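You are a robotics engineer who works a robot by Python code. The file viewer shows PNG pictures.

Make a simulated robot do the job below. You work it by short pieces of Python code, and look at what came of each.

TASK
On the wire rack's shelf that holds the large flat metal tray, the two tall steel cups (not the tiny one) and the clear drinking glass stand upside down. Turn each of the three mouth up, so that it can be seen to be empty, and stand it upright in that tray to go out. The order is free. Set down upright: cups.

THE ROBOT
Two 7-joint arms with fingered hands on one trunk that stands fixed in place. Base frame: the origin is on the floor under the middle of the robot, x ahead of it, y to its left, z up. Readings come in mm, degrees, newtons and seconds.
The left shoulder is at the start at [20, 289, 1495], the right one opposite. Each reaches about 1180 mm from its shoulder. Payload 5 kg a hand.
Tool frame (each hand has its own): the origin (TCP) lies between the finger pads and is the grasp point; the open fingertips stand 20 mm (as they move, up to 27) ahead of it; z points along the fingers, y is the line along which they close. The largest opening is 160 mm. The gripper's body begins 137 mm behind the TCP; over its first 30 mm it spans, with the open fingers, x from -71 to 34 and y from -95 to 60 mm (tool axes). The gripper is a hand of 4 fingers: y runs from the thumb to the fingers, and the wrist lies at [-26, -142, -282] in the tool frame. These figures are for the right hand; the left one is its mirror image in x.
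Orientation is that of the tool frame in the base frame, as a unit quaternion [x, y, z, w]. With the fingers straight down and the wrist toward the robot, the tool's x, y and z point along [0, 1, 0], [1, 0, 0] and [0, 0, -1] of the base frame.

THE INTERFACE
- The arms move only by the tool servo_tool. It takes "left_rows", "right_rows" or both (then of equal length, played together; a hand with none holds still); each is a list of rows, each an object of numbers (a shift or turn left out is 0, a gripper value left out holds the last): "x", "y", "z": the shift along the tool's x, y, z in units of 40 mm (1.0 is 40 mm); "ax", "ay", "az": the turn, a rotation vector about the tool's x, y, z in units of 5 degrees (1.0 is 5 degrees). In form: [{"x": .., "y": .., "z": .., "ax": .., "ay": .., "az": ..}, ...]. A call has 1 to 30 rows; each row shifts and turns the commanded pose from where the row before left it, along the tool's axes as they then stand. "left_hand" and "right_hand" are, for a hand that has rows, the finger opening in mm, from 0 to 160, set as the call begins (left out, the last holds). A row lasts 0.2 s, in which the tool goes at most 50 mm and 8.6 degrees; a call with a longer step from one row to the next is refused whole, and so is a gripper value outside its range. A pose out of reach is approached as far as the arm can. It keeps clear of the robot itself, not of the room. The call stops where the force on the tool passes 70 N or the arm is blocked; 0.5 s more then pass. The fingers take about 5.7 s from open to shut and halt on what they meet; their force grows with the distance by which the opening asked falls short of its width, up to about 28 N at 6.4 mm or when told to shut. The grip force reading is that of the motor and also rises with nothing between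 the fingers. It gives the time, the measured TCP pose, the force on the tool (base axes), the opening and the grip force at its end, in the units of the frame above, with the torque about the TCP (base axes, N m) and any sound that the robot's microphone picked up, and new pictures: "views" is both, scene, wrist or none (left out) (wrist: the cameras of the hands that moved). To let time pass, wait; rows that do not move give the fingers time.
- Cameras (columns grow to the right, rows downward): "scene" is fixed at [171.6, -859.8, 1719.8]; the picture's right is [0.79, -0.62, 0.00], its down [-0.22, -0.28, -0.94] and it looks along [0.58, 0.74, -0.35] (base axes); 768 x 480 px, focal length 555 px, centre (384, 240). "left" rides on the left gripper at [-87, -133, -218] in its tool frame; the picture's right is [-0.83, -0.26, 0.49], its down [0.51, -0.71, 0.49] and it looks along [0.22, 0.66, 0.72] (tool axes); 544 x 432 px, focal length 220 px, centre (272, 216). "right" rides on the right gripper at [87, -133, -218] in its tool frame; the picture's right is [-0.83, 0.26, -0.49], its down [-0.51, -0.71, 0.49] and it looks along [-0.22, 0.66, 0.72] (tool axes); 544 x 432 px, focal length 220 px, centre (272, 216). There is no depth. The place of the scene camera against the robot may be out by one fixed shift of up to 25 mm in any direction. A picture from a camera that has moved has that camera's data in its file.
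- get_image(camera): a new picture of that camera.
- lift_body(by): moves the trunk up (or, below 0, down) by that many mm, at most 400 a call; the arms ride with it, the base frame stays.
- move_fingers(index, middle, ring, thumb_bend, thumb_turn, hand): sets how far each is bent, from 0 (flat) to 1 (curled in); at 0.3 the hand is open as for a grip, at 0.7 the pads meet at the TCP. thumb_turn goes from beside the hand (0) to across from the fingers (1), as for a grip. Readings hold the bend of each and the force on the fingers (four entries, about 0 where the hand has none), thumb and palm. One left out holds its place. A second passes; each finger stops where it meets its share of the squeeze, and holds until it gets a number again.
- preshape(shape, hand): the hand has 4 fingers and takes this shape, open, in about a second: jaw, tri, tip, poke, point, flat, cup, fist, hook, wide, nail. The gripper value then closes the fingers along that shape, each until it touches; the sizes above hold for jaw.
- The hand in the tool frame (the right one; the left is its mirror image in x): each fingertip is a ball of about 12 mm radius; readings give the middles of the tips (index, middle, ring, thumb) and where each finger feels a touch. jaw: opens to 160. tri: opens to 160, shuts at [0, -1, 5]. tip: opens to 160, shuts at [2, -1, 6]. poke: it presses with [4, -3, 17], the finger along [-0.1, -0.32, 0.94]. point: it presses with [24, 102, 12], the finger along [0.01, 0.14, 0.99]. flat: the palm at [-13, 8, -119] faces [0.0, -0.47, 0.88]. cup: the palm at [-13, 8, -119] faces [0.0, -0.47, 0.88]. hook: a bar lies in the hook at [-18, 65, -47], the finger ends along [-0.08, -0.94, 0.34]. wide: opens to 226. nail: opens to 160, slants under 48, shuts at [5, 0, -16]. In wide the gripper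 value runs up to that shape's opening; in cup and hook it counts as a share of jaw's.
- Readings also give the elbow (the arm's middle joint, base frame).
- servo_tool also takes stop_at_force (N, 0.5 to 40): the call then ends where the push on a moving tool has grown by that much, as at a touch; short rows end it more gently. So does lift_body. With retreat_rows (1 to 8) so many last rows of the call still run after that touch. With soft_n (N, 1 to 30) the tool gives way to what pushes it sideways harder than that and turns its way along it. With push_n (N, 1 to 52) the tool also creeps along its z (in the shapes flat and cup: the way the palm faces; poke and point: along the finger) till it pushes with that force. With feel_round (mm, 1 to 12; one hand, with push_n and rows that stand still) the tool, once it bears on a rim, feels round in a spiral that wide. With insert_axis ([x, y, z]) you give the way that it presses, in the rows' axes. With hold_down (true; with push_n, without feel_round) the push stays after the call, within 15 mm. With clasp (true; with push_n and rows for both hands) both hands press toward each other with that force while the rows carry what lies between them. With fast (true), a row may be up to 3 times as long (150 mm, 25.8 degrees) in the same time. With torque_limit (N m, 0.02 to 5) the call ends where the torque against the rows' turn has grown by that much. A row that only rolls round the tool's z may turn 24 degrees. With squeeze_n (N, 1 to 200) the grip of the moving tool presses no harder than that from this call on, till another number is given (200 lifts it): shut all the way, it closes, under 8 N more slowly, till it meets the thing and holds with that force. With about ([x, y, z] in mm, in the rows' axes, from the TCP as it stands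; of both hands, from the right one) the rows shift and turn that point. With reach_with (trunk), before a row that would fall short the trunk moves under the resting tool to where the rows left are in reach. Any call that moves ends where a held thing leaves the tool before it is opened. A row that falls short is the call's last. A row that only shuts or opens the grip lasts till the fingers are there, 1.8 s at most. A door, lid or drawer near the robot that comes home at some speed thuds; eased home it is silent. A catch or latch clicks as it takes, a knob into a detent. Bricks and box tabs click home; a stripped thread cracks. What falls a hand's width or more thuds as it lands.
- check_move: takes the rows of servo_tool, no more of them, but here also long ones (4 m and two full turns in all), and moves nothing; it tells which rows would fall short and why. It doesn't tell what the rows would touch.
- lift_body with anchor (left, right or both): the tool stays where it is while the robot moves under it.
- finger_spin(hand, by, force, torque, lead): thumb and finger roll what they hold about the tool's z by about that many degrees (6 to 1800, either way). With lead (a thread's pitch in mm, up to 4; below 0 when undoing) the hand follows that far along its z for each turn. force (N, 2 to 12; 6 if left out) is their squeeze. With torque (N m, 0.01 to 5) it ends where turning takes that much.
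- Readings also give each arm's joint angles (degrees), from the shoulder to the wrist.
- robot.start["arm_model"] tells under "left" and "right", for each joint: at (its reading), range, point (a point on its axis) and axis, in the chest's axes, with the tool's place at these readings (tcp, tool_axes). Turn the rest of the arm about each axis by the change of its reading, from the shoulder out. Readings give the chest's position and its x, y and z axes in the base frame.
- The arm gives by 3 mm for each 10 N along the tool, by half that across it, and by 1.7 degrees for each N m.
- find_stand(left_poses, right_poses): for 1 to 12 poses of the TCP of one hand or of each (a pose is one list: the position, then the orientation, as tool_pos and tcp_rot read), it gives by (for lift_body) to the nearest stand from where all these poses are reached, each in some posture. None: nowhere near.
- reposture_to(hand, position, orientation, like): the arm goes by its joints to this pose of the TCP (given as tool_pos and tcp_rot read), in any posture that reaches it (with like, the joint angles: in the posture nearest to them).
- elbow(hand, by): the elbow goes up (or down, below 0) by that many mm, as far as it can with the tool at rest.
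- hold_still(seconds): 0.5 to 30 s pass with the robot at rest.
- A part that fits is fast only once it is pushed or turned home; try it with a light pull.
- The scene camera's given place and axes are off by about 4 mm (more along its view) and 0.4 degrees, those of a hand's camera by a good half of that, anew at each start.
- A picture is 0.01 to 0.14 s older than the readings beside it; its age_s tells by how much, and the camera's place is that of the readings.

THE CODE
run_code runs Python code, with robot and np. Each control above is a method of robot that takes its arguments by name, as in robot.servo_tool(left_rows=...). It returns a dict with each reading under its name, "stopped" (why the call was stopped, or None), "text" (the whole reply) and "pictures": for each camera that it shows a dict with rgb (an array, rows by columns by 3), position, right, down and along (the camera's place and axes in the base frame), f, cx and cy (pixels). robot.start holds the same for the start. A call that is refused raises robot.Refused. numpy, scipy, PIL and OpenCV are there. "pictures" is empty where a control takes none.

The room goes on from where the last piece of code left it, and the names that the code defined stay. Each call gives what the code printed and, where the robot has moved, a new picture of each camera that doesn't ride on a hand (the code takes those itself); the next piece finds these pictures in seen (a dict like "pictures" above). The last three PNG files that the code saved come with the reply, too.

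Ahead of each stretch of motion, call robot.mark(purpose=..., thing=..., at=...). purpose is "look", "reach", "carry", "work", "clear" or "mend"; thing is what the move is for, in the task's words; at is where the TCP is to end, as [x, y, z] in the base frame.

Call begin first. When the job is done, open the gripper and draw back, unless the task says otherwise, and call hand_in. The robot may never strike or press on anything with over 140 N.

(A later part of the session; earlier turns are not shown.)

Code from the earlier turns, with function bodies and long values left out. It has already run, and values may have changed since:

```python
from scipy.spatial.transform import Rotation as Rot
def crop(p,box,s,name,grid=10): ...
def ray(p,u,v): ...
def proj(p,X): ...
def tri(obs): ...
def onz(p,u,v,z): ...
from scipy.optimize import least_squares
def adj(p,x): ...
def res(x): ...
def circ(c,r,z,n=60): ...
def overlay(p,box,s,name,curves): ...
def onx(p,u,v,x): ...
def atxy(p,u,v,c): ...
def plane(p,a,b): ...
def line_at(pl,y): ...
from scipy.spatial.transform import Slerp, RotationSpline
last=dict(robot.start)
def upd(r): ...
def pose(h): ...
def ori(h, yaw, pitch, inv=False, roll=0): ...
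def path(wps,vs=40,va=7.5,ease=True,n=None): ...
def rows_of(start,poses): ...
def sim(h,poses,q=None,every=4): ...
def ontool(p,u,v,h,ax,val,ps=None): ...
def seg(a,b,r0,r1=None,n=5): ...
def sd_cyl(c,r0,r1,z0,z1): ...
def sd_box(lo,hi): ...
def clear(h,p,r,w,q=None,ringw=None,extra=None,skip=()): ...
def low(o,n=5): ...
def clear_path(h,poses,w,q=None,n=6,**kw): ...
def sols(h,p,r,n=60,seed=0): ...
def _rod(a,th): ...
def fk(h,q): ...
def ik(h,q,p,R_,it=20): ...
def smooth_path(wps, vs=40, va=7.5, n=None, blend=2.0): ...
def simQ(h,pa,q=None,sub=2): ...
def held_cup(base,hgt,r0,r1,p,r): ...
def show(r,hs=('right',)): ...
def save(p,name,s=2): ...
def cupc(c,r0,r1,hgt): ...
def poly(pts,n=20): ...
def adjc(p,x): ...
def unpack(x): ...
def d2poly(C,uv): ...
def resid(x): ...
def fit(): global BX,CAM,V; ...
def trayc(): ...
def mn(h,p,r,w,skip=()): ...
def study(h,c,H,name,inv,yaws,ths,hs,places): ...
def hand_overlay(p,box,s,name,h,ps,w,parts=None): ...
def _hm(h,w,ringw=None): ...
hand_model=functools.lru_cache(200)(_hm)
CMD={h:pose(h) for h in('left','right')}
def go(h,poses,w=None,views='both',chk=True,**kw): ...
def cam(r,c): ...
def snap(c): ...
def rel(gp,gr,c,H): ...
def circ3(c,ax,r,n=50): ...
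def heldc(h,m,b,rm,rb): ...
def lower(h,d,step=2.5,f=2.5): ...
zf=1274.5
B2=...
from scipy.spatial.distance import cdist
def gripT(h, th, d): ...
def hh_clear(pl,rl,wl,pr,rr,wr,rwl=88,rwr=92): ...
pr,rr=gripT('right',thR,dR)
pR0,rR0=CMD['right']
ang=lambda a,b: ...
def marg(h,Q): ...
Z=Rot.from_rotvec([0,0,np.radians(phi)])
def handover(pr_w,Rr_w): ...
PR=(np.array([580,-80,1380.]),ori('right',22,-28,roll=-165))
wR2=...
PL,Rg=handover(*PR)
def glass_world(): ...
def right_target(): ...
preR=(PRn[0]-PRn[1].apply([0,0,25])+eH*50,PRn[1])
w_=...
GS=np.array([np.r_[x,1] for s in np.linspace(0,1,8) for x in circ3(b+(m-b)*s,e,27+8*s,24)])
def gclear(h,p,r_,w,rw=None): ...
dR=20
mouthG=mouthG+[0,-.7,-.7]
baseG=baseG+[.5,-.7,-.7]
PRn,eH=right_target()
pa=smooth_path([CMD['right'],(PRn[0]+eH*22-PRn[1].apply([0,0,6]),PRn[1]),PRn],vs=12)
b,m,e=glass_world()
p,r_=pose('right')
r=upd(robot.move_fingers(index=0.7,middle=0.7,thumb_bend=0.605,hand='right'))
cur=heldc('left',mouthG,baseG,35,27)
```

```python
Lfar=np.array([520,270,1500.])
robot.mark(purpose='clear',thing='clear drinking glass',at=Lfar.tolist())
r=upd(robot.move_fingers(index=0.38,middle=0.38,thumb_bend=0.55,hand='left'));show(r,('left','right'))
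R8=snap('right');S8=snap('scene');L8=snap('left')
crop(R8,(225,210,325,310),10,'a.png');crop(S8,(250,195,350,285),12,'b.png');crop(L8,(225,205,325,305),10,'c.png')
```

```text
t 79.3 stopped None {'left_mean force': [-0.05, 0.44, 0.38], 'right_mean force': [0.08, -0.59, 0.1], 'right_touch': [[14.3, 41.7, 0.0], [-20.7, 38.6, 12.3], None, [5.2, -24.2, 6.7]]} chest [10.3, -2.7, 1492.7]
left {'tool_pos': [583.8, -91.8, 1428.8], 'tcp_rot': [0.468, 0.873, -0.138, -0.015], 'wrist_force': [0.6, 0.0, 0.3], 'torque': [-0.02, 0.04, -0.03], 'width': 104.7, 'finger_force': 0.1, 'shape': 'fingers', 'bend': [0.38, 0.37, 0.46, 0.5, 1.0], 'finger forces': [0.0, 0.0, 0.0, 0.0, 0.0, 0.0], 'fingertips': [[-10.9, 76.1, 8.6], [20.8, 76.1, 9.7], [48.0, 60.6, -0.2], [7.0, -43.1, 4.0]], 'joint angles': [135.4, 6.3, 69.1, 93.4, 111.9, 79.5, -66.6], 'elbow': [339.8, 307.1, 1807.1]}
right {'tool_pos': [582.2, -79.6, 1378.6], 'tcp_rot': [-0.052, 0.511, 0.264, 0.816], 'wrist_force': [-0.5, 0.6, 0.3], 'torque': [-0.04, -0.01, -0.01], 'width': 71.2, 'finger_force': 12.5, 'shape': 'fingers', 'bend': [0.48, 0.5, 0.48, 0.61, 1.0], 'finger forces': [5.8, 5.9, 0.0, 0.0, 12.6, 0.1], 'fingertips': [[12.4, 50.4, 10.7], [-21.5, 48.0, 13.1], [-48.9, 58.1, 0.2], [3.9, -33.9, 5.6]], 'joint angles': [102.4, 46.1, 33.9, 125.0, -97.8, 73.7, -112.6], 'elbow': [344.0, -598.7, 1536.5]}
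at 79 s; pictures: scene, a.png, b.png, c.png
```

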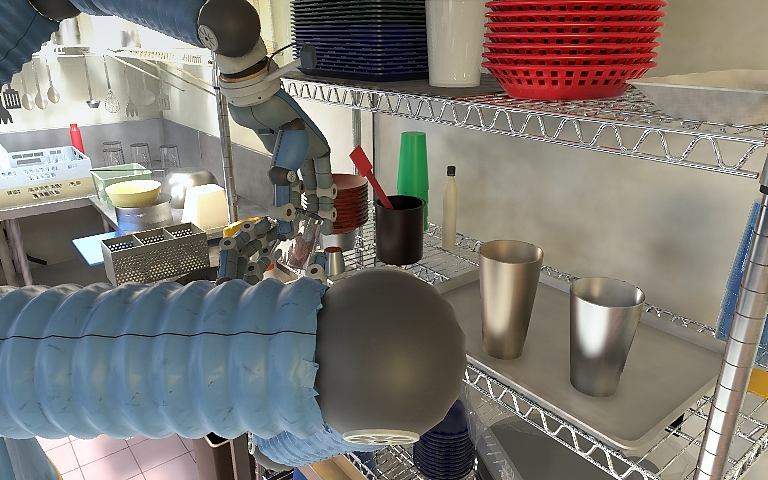

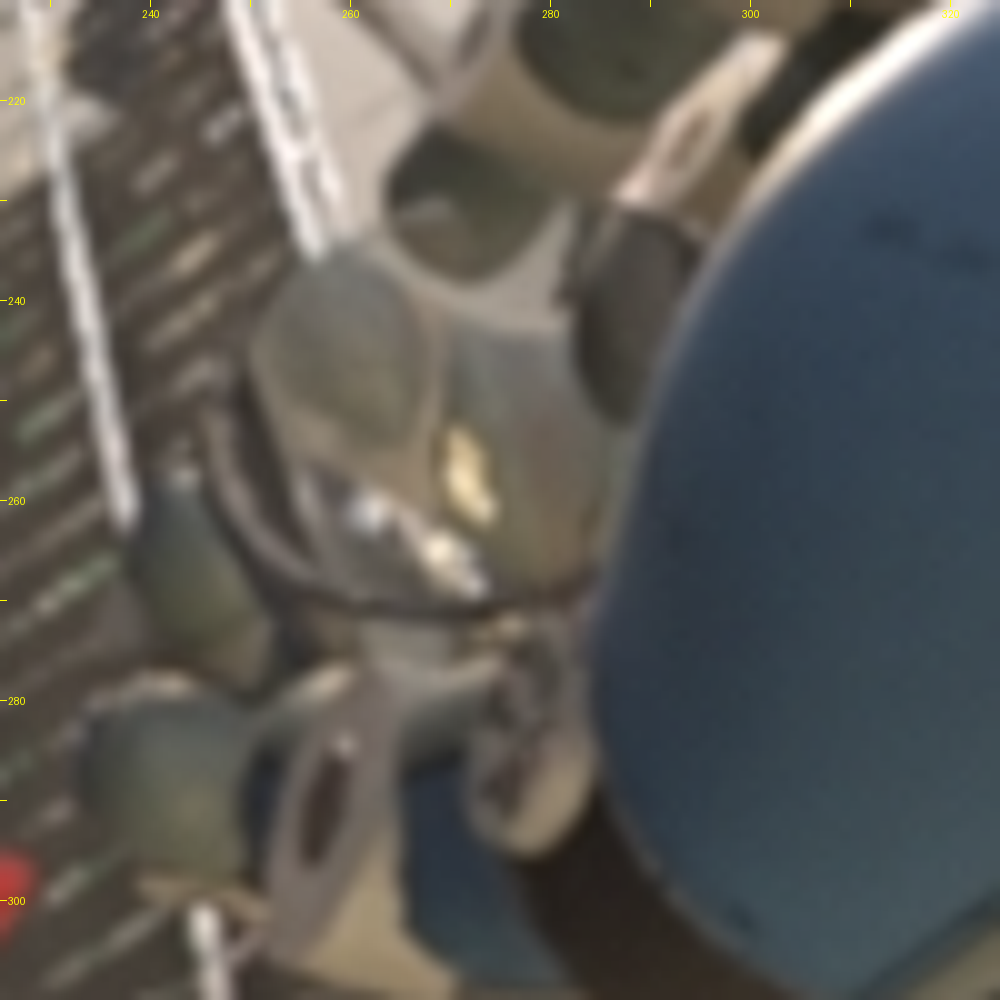

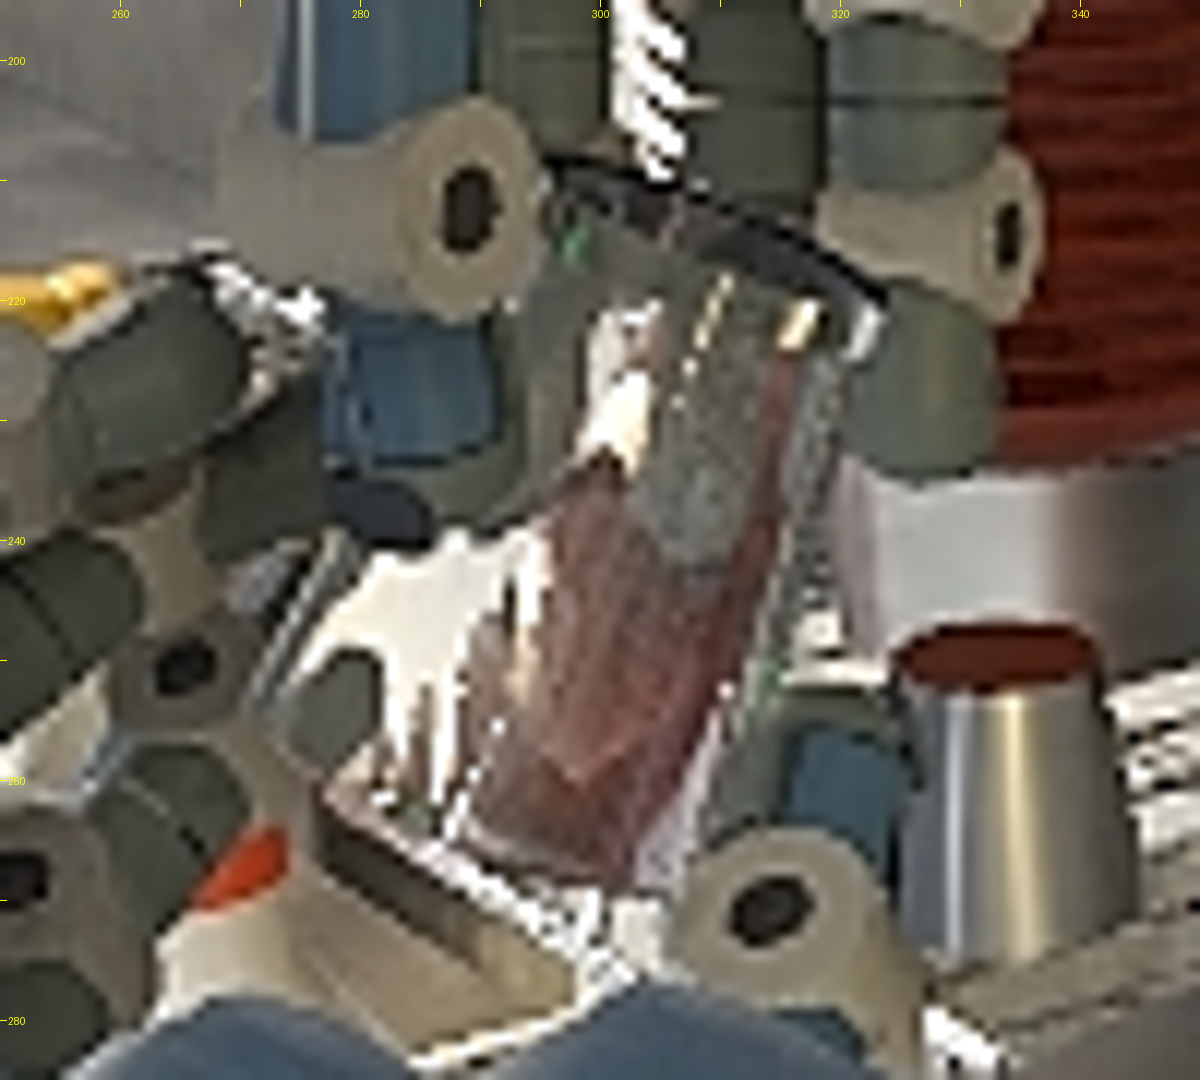

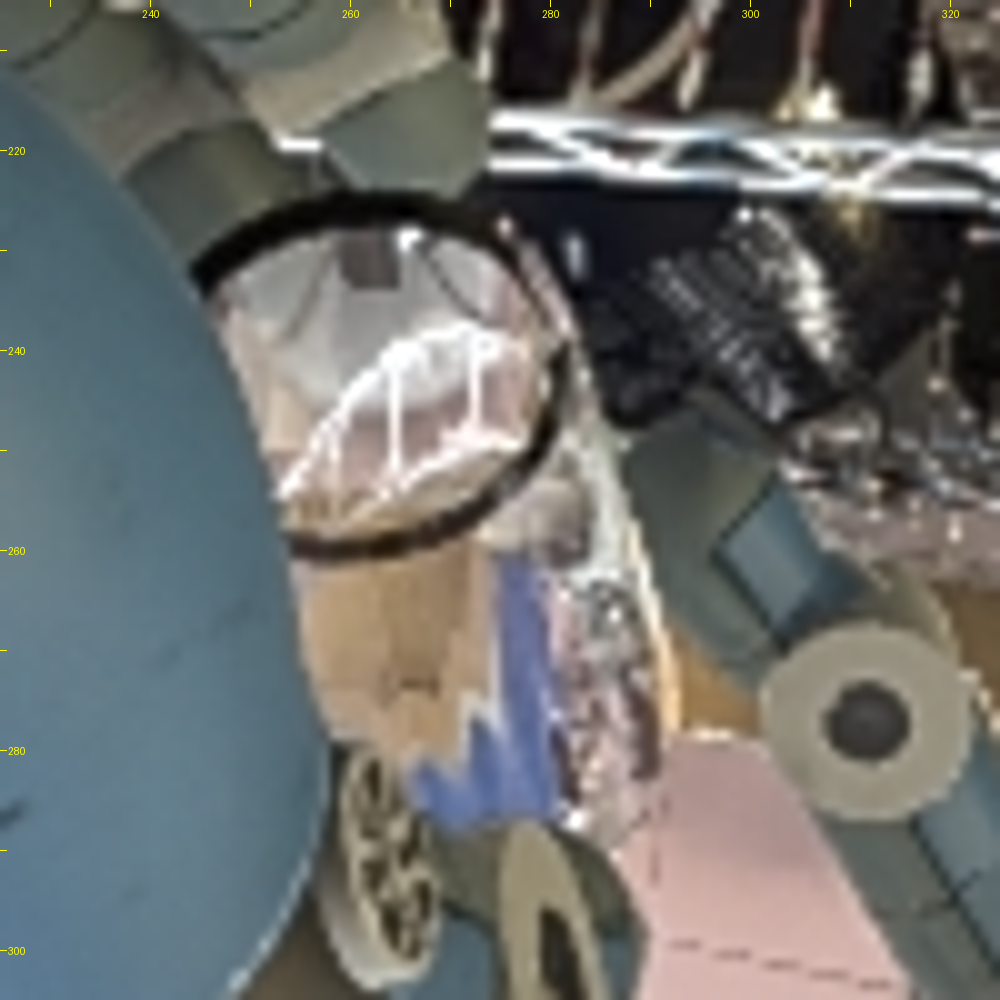

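```python
def fit_glass(circs,sides,tips,x0):
    def un(x):
        b=x[:3];e=x[3:6]/np.linalg.norm(x[3:6]);return b,e,x[6],x[7],x[8]
    def f(x):
        b,e,rb,rm,H=un(x);o=[[(np.linalg.norm(x[3:6])-1)*10,(rb-26.5)/1,(rm-34.5)/1,(H-83)/1]]
        for c,t,uvs,sg in circs:
            C=proj(c,circ3(b+e*H*t,e,rm if t else rb,80));o.append([d2poly(C,np.array(u))/sg for u in uvs])
        for c,uvs in sides:
            for u in uvs:
                o_,d=ray(c,*u);s=np.linspace(100,1200,2201)[:,None];X=o_+d*s-b;a=X@e;rad=np.linalg.norm(X-a[:,None]*e,axis=1)-(rb+(rm-rb)*a/H);o.append([rad.min()/1.])
        for X in tips:
            a=(X-b)@e;o.append([(np.linalg.norm(X-b-a*e)-(rb+(rm-rb)*a/H))/1.])
        return np.concatenate(o)
    s=least_squares(f,x0,loss='soft_l1',diff_step=1e-5);print(s.fun.round(1));return un(s.x)
b,m,e=glass_world();p,r_=pose('right')
tips=r_.apply([t for t in last['right_touch'] if t is not None])+p
b,e,rb,rm,H=fit_glass([(L8,0,[(244,231.5),(251,226),(262,223.7),(273,226.5),(282,241),(279,251),(271,258.3),(260,261.2)],.8),(S8,0,[(324,220),(296,208),(309,211.5),(317,215)],.8),(R8,1,[(256,236),(268,230),(285,230)],1.5)],
 [(S8,[(322.5,226),(317.5,240),(313,253),(278.5,238),(270.5,252)]),(L8,[(283,240),(289,259),(293,277)])],tips,np.r_[b,e,26.5,34.5,83])
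print(b,e.round(3).tolist(),rb,rm,H)
baseR=r_.inv().apply(b-p);mouthR=r_.inv().apply(b+e*H-p);print(baseR,mouthR)
cur=heldc('right',mouthR,baseR,rm,rb)
overlay(R8,(225,210,325,310),8,'a.png',cur);overlay(S8,(250,195,350,285),9,'b.png',cur);overlay(L8,(225,205,325,305),8,'c.png',cur)
GS=np.array([np.r_[x,1] for s in np.linspace(0,1,8) for x in circ3(b+e*H*s,e,rb+(rm-rb)*s,24)])
pl_,rl_=CMD['left']
wL3=[(pl_,rl_),(pl_-e*48,rl_),(pl_+[-25,90,62],rl_),(Lfar,rl_)]
pc=smooth_path(wL3,vs=28,blend=.8)
off=rl_.apply([0,16.5,0])
print(len(pc),[gclear('left',q+off,s,94,62)[0] for q,s in pc[:8]],[hh_clear(q+off,s,94,p,r_,72,62,90)[0] for q,s in pc[:8]],clear_path('left',pc,128,ringw=94,skip=('G',),n=3))
```

```text
[ 0.   1.  -0.   0.6  0.3 -0.7 -0.5  0.3  0.9 -0.1 -0.7 -0.1 -0.4  0.
 -0.3 -0.3  1.5  1.2 -0.3  0.8 -0.6 -1.7 -0.3  1.6 -0.2  0.8 -0.5 -1.4
 -0.2  2.6]
[ 603.4  -79.1 1443.3] [-0.407, 0.1, -0.908] 27.549180853176853 34.47361569286735 83.63385436749839
[-48.4   2.1  47.8] [  8.8  11.7 -12.5]
17 [17.2, 20.0, 25.1, 32.5, 47.9, 67.2, 86.5, 106.7] [35.3, 49.1, 49.6, 37.8, 36.1, 44.6, 58.8, 77.2] [('upper', (15.0, 'palm', 2)), ('spat', (60.5, 'middle', 1)), ('bowls', (123.6, 'index', 9))]
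at 79 s; pictures: a.png, b.png, c.png
```

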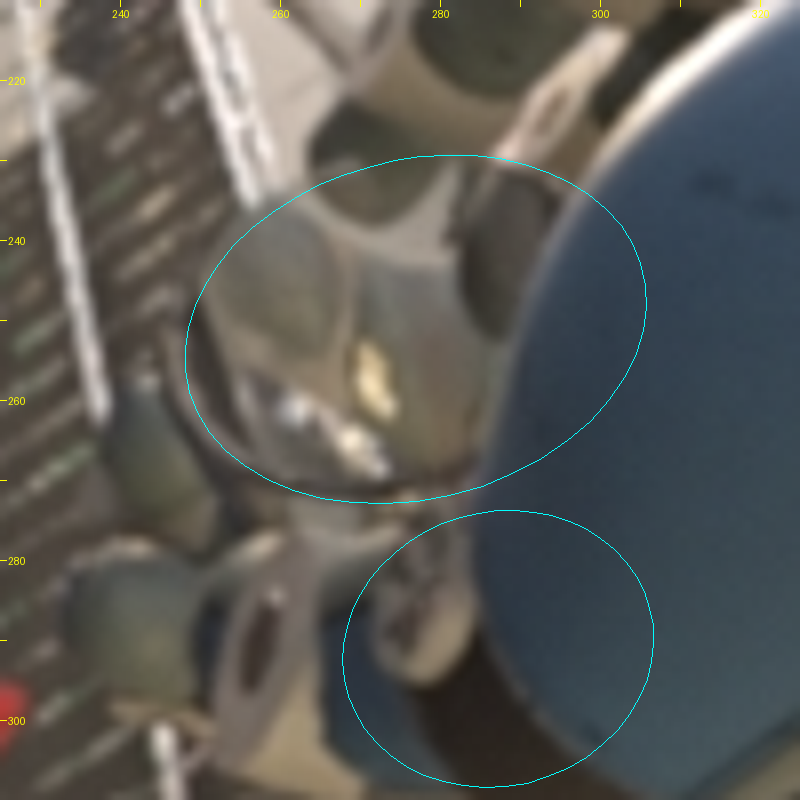

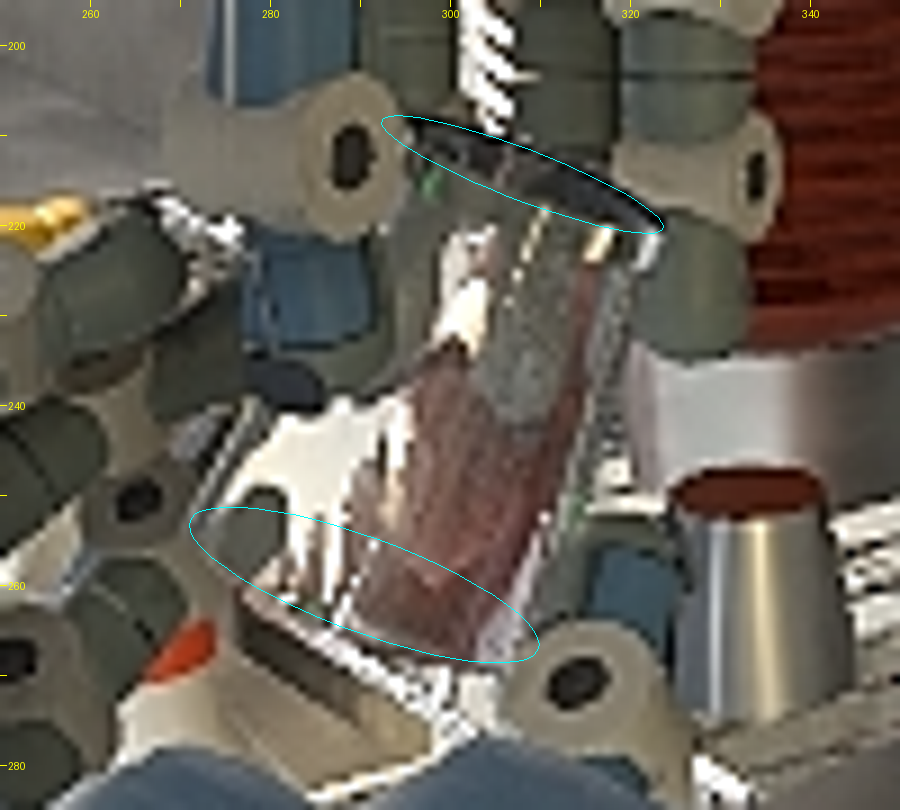

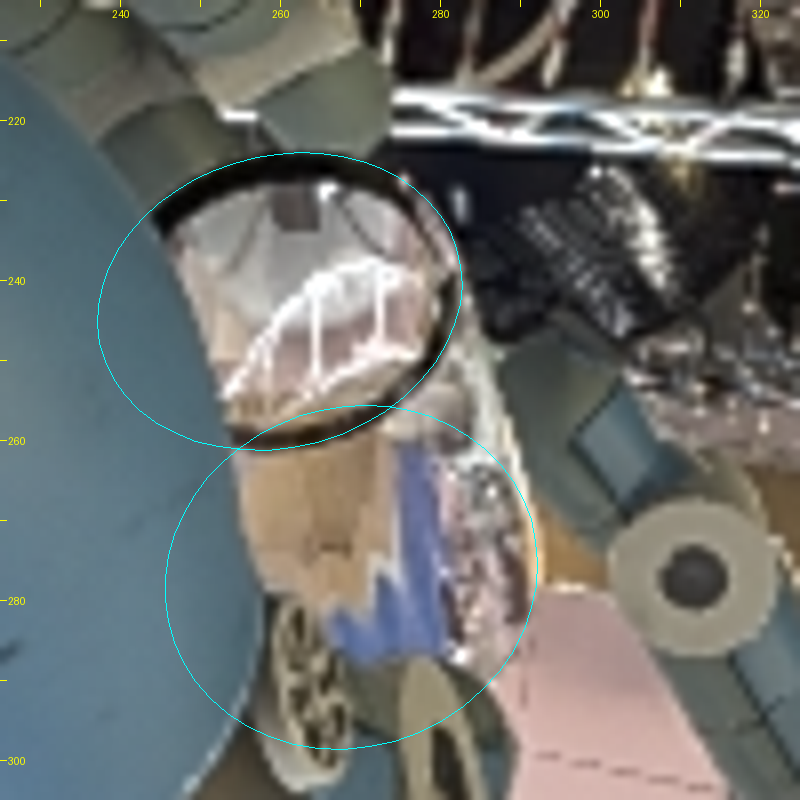

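```python
Lfar=np.array([525,220,1495.])
wL3=[(pl_,rl_),(pl_+[10,-3,48],rl_),(pl_+[-25,90,62],rl_),(Lfar,rl_)]
pc=smooth_path(wL3,vs=28,blend=.8)
gc=[gclear('left',q+off,s,94,62)[0] for q,s in pc[:8]];cp=clear_path('left',pc,128,ringw=94,skip=('G',),n=2);print(gc,cp);assert min(gc)>12 and cp[0][1][0]>15
robot.mark(purpose='clear',thing='clear drinking glass',at=Lfar.tolist())
r=go('left',pc);show(r,('right',))
def place_pose(xy,yaw):
    R0=ori('right',yaw,45);u=R0.apply(mouthR-baseR);u/=np.linalg.norm(u);ax=np.cross(u,[0,0,1]);R1_=Rot.from_rotvec(ax/np.linalg.norm(ax)*np.arccos(u[2]))*R0
    return np.array([xy[0],xy[1],zf])-R1_.apply(baseR),R1_
for xy in((752,-234),(762,-234)):
  for yaw in(-2,3,8):
    p,r_=place_pose(xy,yaw);print(xy,yaw,p,low(clear('right',p,r_,104,ringw=90),4),low(clear('right',p+[-12,0,24],r_,76,ringw=90),2))
pP,RP=place_pose((754,-236),4)
Rv=Slerp([0,1],Rot.concatenate([RP,ori('right',35,20,roll=-100)]))(.08)
wR2=[CMD['right'],(np.array([635,-155,1385.]),ori('right',35,20,roll=-100)),(pP+[-70,12,34],Rv),(pP+[-10,0,27],RP),(pP+[0,0,11],RP)]
pb=smooth_path(wR2,vs=25,va=7.4,blend=1.2);print(len(pb));sim('right',pb)
hg=np.array([np.r_[x,1] for s in np.linspace(0,1,4) for x in circ3(baseR+(mouthR-baseR)*s,mouthR-baseR,rb+(rm-rb)*s,16)])
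print(clear_path('right',pb,76,ringw=90,extra=hg,n=7),min(hh_clear(*pose('left'),128,p,r_,76,94,90) for p,r_ in pb))
if len(pb)<=30:print(robot.check_move(right_rows=rows_of(CMD['right'],pb))['text'])
```

```text
[17.1, 16.5, 28.6, 37.4, 52.0, 70.0, 89.0, 109.4] [('upper', (21.6, 'palm', 1)), ('spat', (66.7, 'middle', 1))]
t 83.3 stopped None {'right_touch': [[14.2, 43.1, 0.3], [-20.1, 38.7, 12.7], None, [4.5, -24.2, 7.5]], "left joints allow a turn about the tool's z of": [80.0, -110.0]} chest [9.1, 0.6, 1493.9]
left {'tool_pos': [523.9, 219.9, 1495.9], 'tcp_rot': [0.468, 0.873, -0.138, -0.015], 'wrist_force': [-0.1, 1.7, 0.2], 'torque': [-0.01, -0.03, 0.0], 'width': 105.7, 'finger_force': 0.2, 'shape': 'fingers', 'bend': [0.38, 0.38, 0.46, 0.49, 1.0], 'finger forces': [0.1, 0.1, 0.0, 0.1, 0.0, 0.0], 'fingertips': [[-11.2, 75.9, 6.4], [20.4, 75.6, 6.6], [48.0, 60.6, -0.2], [7.0, -43.1, 4.0]], 'joint angles': [147.3, 45.5, 65.5, 116.3, 109.2, 88.5, -81.9], 'elbow': [211.1, 586.5, 1768.3]}
  off [-1.1 -0.1  0.9] [0.17, 0.12, 0.05]
t 83.3 stopped None {'right_touch': [[14.2, 43.1, 0.3], [-20.1, 38.7, 12.7], None, [4.5, -24.2, 7.5]], "left joints allow a turn about the tool's z of": [80.0, -110.0]} chest [9.1, 0.6, 1493.9]
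right {'tool_pos': [582.5, -78.0, 1378.1], 'tcp_rot': [-0.053, 0.512, 0.264, 0.816], 'wrist_force': [0.2, 0.1, -0.6], 'torque': [-0.01, 0.02, 0.02], 'width': 71.2, 'finger_force': 12.3, 'shape': 'fingers', 'bend': [0.48, 0.5, 0.48, 0.61, 1.0], 'finger forces': [5.7, 6.1, 0.0, 0.0, 12.6, 0.1], 'fingertips': [[12.4, 50.4, 10.7], [-21.5, 48.0, 13.1], [-48.9, 58.1, 0.2], [3.9, -33.9, 5.6]], 'joint angles': [102.4, 46.2, 33.9, 124.8, -98.0, 73.8, -112.3], 'elbow': [343.0, -598.1, 1533.4]}
(752, -234) -2 [ 754.5 -224.2 1341.8] [('rimF', (21.5, 'ring')), ('floor', (27.9, 'ring')), ('rimL', (31.1, 'thumb')), ('upper', (34.4, 'cam'))] [('upper', (20.7, 'cam')), ('rimF', (40.0, 'ring'))]
(752, -234) 3 [ 753.7 -224.  1341.8] [('rimF', (24.3, 'ring')), ('floor', (27.9, 'ring')), ('B', (29.4, 'middle')), ('rimL', (31.2, 'thumb'))] [('upper', (32.5, 'cam')), ('B', (37.7, 'middle'))]
(752, -234) 8 [ 752.8 -223.9 1341.8] [('B', (22.7, 'middle')), ('rimF', (27.5, 'ring')), ('floor', (27.9, 'ring')), ('rimL', (31.1, 'thumb'))] [('B', (31.3, 'middle')), ('rimF', (42.0, 'ring'))]
(762, -234) -2 [ 764.5 -224.2 1341.8] [('floor', (27.9, 'ring')), ('rimF', (28.0, 'ring')), ('B', (31.0, 'middle')), ('rimL', (31.1, 'thumb'))] [('upper', (14.1, 'cam')), ('B', (38.3, 'middle'))]
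(762, -234) 3 [ 763.7 -224.  1341.8] [('B', (24.1, 'middle')), ('floor', (27.9, 'ring')), ('rimL', (31.2, 'thumb')), ('rimF', (31.4, 'ring'))] [('upper', (24.5, 'cam')), ('B', (32.1, 'middle'))]
(762, -234) 8 [ 762.8 -223.9 1341.8] [('B', (18.2, 'middle')), ('floor', (27.9, 'ring')), ('rimL', (31.1, 'thumb')), ('rimF', (34.5, 'ring'))] [('B', (26.0, 'middle')), ('upper', (36.3, 'cam'))]
30
0 [ 103.   47.   34.  125.  -98.   74. -108.] el [ 346. -603. 1535.] wr [ 414. -315. 1245.] 
4 [106.  52.  34. 129. -89.  73. -85.] el [ 317. -628. 1546.] wr [ 398. -327. 1273.] 
8 [113.  58.  33. 132. -78.  65. -58.] el [ 272. -658. 1565.] wr [ 397. -350. 1318.] 
12 [116.  62.  35. 135. -62.  61. -41.] el [ 248. -673. 1567.] wr [ 389. -352. 1347.] 
16 [105.  52.  48. 142. -34.  90. -45.] el [ 322. -624. 1546.] wr [ 348. -257. 1355.] 
20 [ 97.  41.  68. 140.  -5. 115. -38.] el [ 387. -557. 1519.] wr [ 352. -161. 1405.] 
24 [117.  27.  62. 130.  44. 115.  -2.] el [ 405. -467. 1660.] wr [ 405.  -92. 1483.] 
28 [112.  27.  70. 112.  57. 110.  -4.] el [ 416. -465. 1636.] wr [ 524.  -79. 1532.] 
29 [111.  27.  69. 111.  56. 109.  -4.] el [ 419. -462. 1630.] wr [ 531.  -79. 1522.] 
[('floor', (10.0, 'held', 29)), ('rimF', (15.6, 'held', 27)), ('shelf', (23.1, 'held', 29)), ('rimL', (23.7, 'held', 29)), ('B', (28.3, 'middle', 29)), ('upper', (30.7, 'cam', 28)), ('spat', (101.0, 'cam', 29))] (184.5, 'thumb', 'cam')
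every row is in reach
right fingertips at the last pose, as now bent (base frame): [[775.0, -275.0, 1359.0], [752.0, -276.0, 1334.0], [723.0, -288.0, 1325.0], [760.0, -191.0, 1346.0]]
at 83 s; pictures: scene
```

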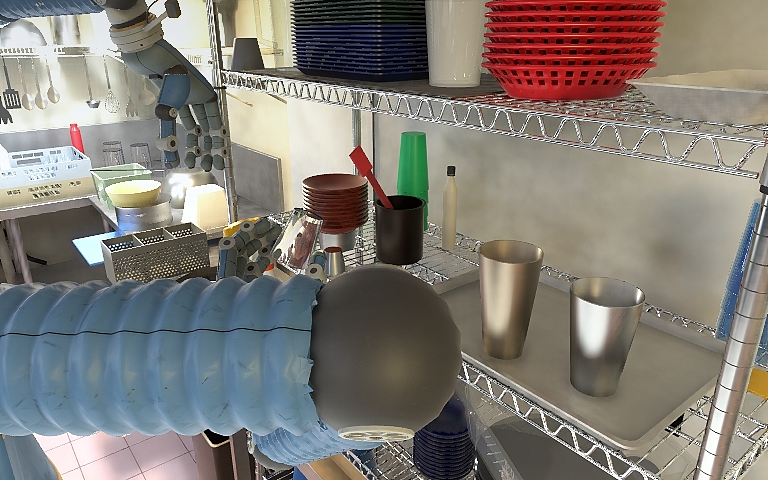

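```python
wR2=[CMD['right'],(np.array([635,-155,1385.]),ori('right',35,20,roll=-100)),(pP+[-70,12,36],Rv),(pP+[-12,0,28],RP),(pP+[0,0,18],RP)]
pb=smooth_path(wR2,vs=25,va=7.4,blend=1.2,n=30)
robot.mark(purpose='carry',thing='clear drinking glass',at=pP.tolist())
r=go('right',pb)
cur=heldc('right',mouthR,baseR,rm,rb)+[trayc()]+cupc(B2,30.4,46,160)
R9=cam(r,'right');S9=cam(r,'scene');L9=snap('left')
overlay(R9,(180,130,400,350),6,'a.png',cur);overlay(S9,(340,190,540,370),6,'b.png',cur);overlay(L9,(344,100,544,300),6,'c.png',cur)
```

```text
t 91.7 stopped None {'right_touch': [[13.4, 43.2, 1.2], [-20.2, 38.9, 11.6], None, [3.4, -23.2, 7.1]], "right joints allow a turn about the tool's z of": [210.0, -360.0]} chest [10.4, 1.5, 1492.9]
right {'tool_pos': [755.4, -224.0, 1357.3], 'tcp_rot': [0.925, 0.051, 0.373, 0.042], 'wrist_force': [0.8, 0.0, -1.3], 'torque': [0.02, 0.04, 0.04], 'width': 71.2, 'finger_force': 12.2, 'shape': 'fingers', 'bend': [0.48, 0.49, 0.48, 0.61, 1.0], 'finger forces': [5.9, 6.4, 0.1, 0.1, 12.4, 0.0], 'fingertips': [[12.4, 50.4, 10.7], [-20.9, 47.7, 14.6], [-48.9, 58.1, 0.2], [3.9, -33.9, 5.6]], 'joint angles': [123.3, 21.1, 55.5, 110.9, 65.6, 98.6, 2.7], 'elbow': [388.3, -422.7, 1710.8]}
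  off [-0.1  2.  -2.5] [-0.05, -0.25, -0.42]
at 92 s; pictures: scene, a.png, b.png, c.png
```

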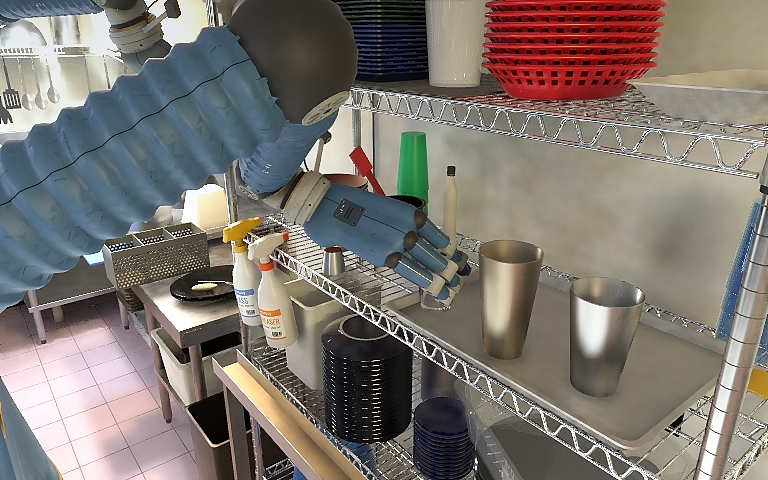

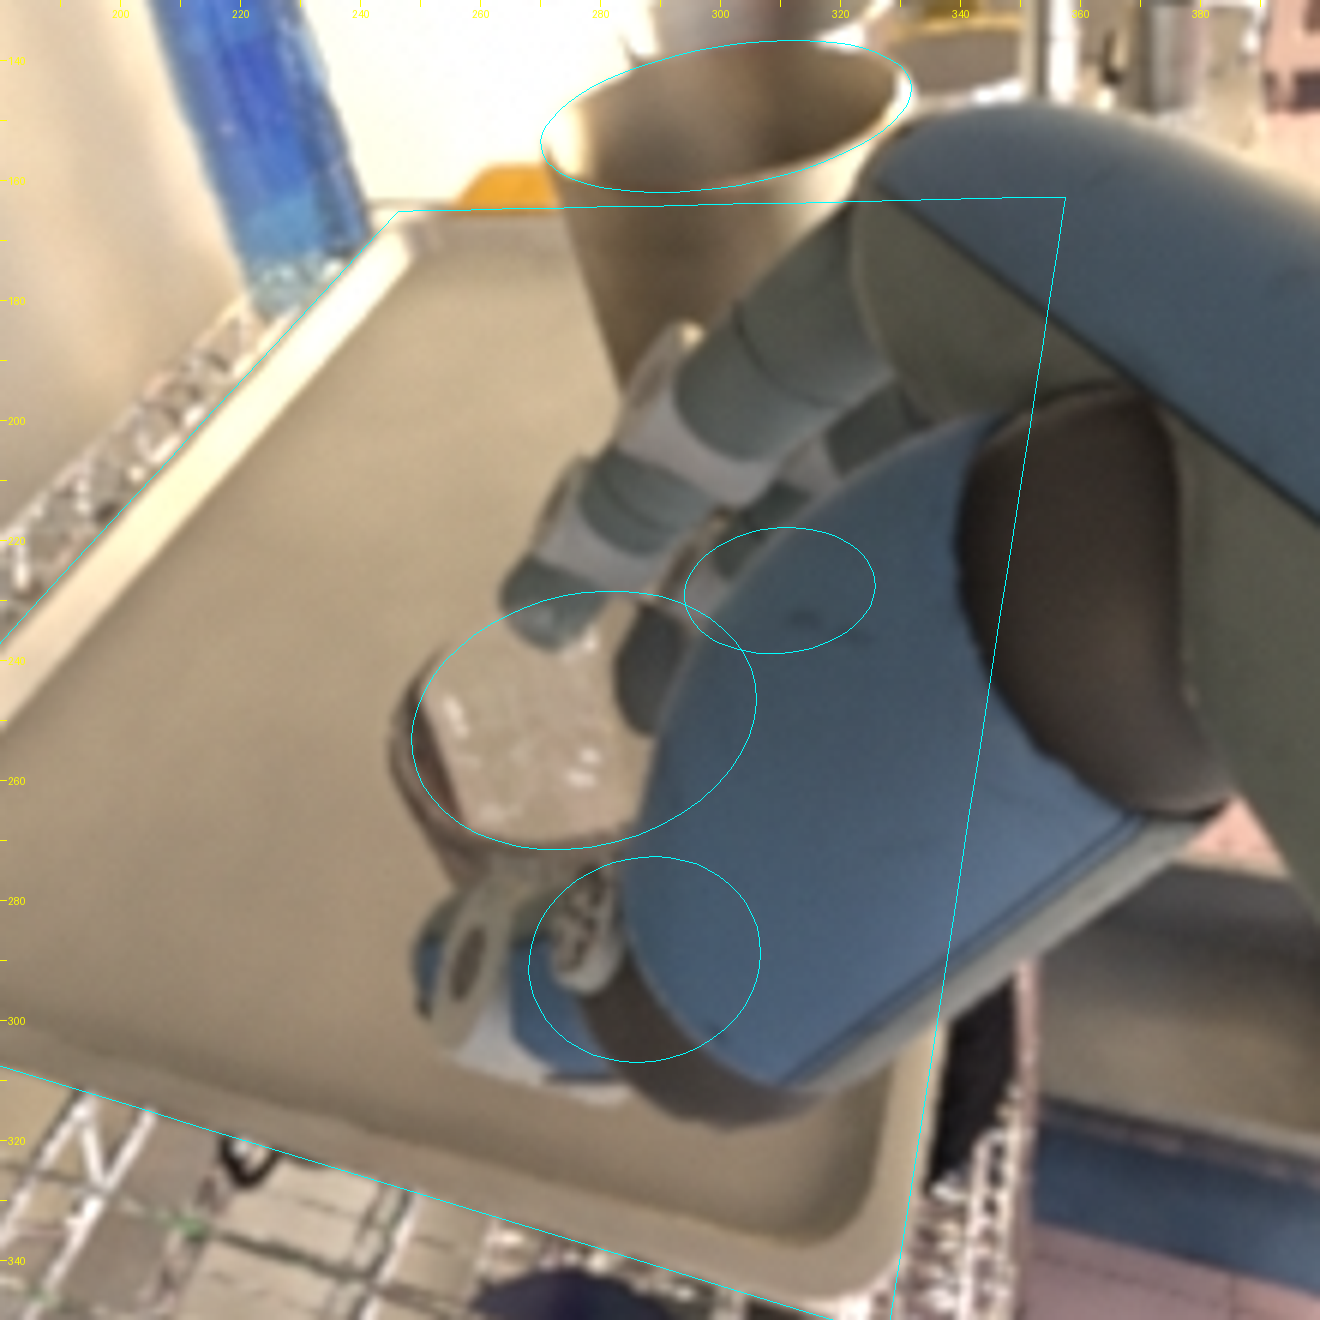

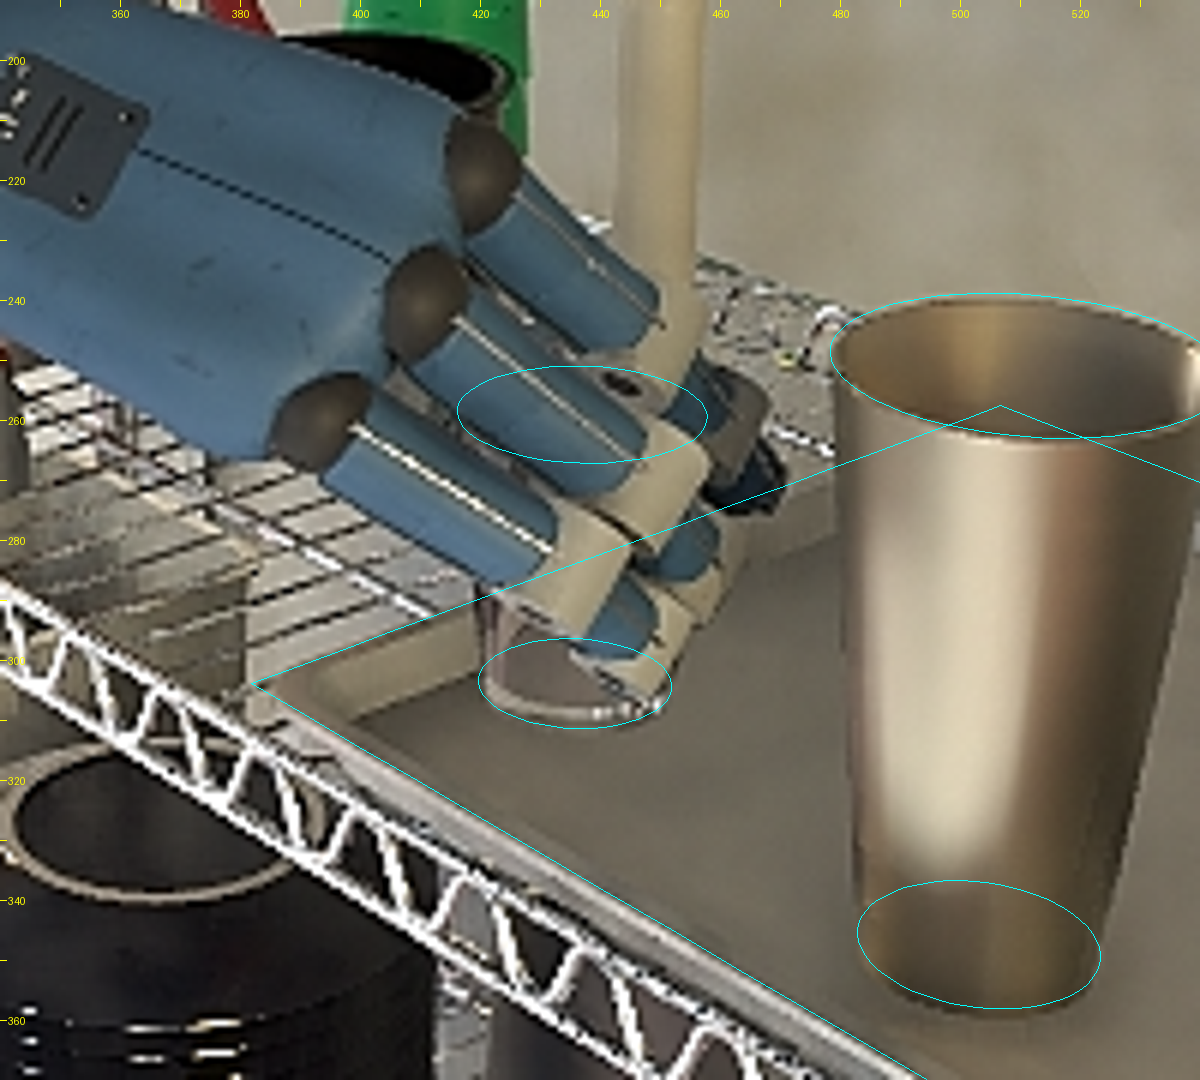

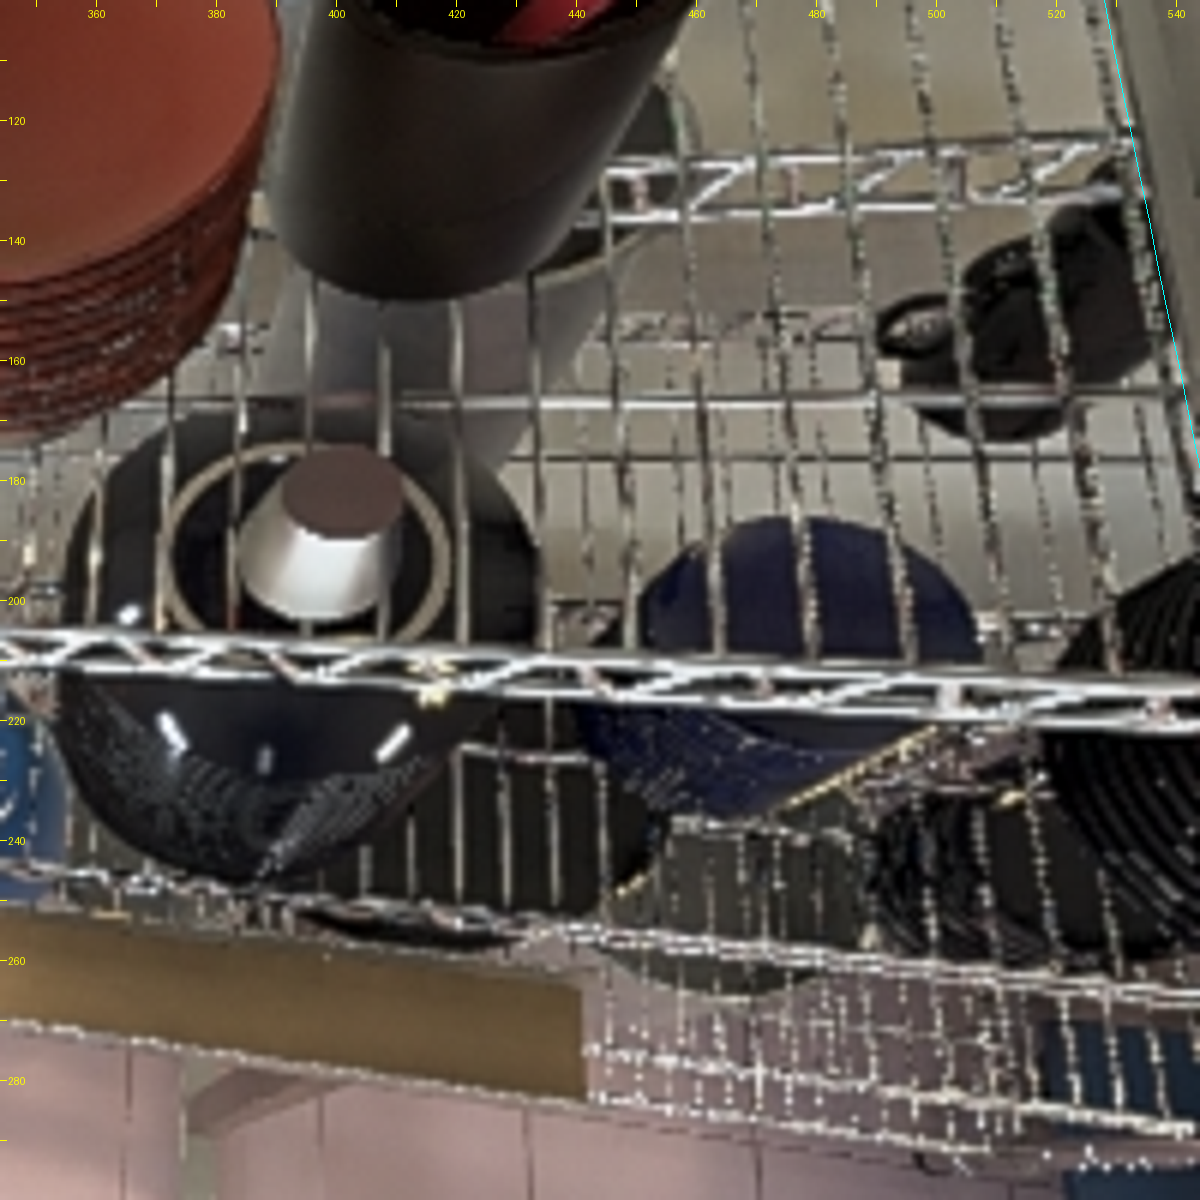

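```python
r=lower('right',26,step=2.0,f=3)
p,r_=pose('right');G2=p+r_.apply(baseR);print('base',G2)
cur=heldc('right',mouthR,baseR,rm,rb)+[trayc()]
overlay(cam(r,'right'),(180,130,400,350),5,'a.png',cur);overlay(cam(r,'scene'),(370,220,500,340),9,'b.png',cur)
```

```text
t 94.2 stopped stopped in row 10 (right hand): the force on the tool changed by as much as was asked; the commanded pose now lies on the row's line, as far along as the tool got {'right_touch': [[13.1, 42.9, -0.3], [-19.8, 38.5, 12.2], None, [3.9, -22.7, 6.8]], "right joints allow a turn about the tool's z of": [210.0, -360.0], 'stopped in row 10 (right hand)': "the force on the tool changed by as much as was asked; the commanded pose now lies on the row's line, as far along as the tool got"} chest [10.4, 1.6, 1492.9]
right {'tool_pos': [754.9, -225.3, 1344.0], 'tcp_rot': [0.926, 0.052, 0.373, 0.043], 'wrist_force': [-0.5, 0.3, -1.2], 'torque': [-0.02, 0.02, 0.0], 'width': 71.2, 'finger_force': 12.2, 'shape': 'fingers', 'bend': [0.48, 0.49, 0.48, 0.61, 1.0], 'finger forces': [5.9, 6.2, 0.1, 0.0, 12.5, 0.0], 'fingertips': [[12.4, 50.4, 10.7], [-20.9, 47.7, 14.6], [-48.9, 58.1, 0.2], [3.9, -33.9, 5.6]], 'joint angles': [122.5, 20.8, 54.7, 111.1, 64.8, 98.3, 3.8], 'elbow': [389.9, -420.1, 1705.0]}
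  off [-0.6  0.7 10.2] [-0.19, -0.21, -0.36]
base [ 753.6 -235.6 1276.7]
at 94 s; pictures: scene, a.png, b.png
```

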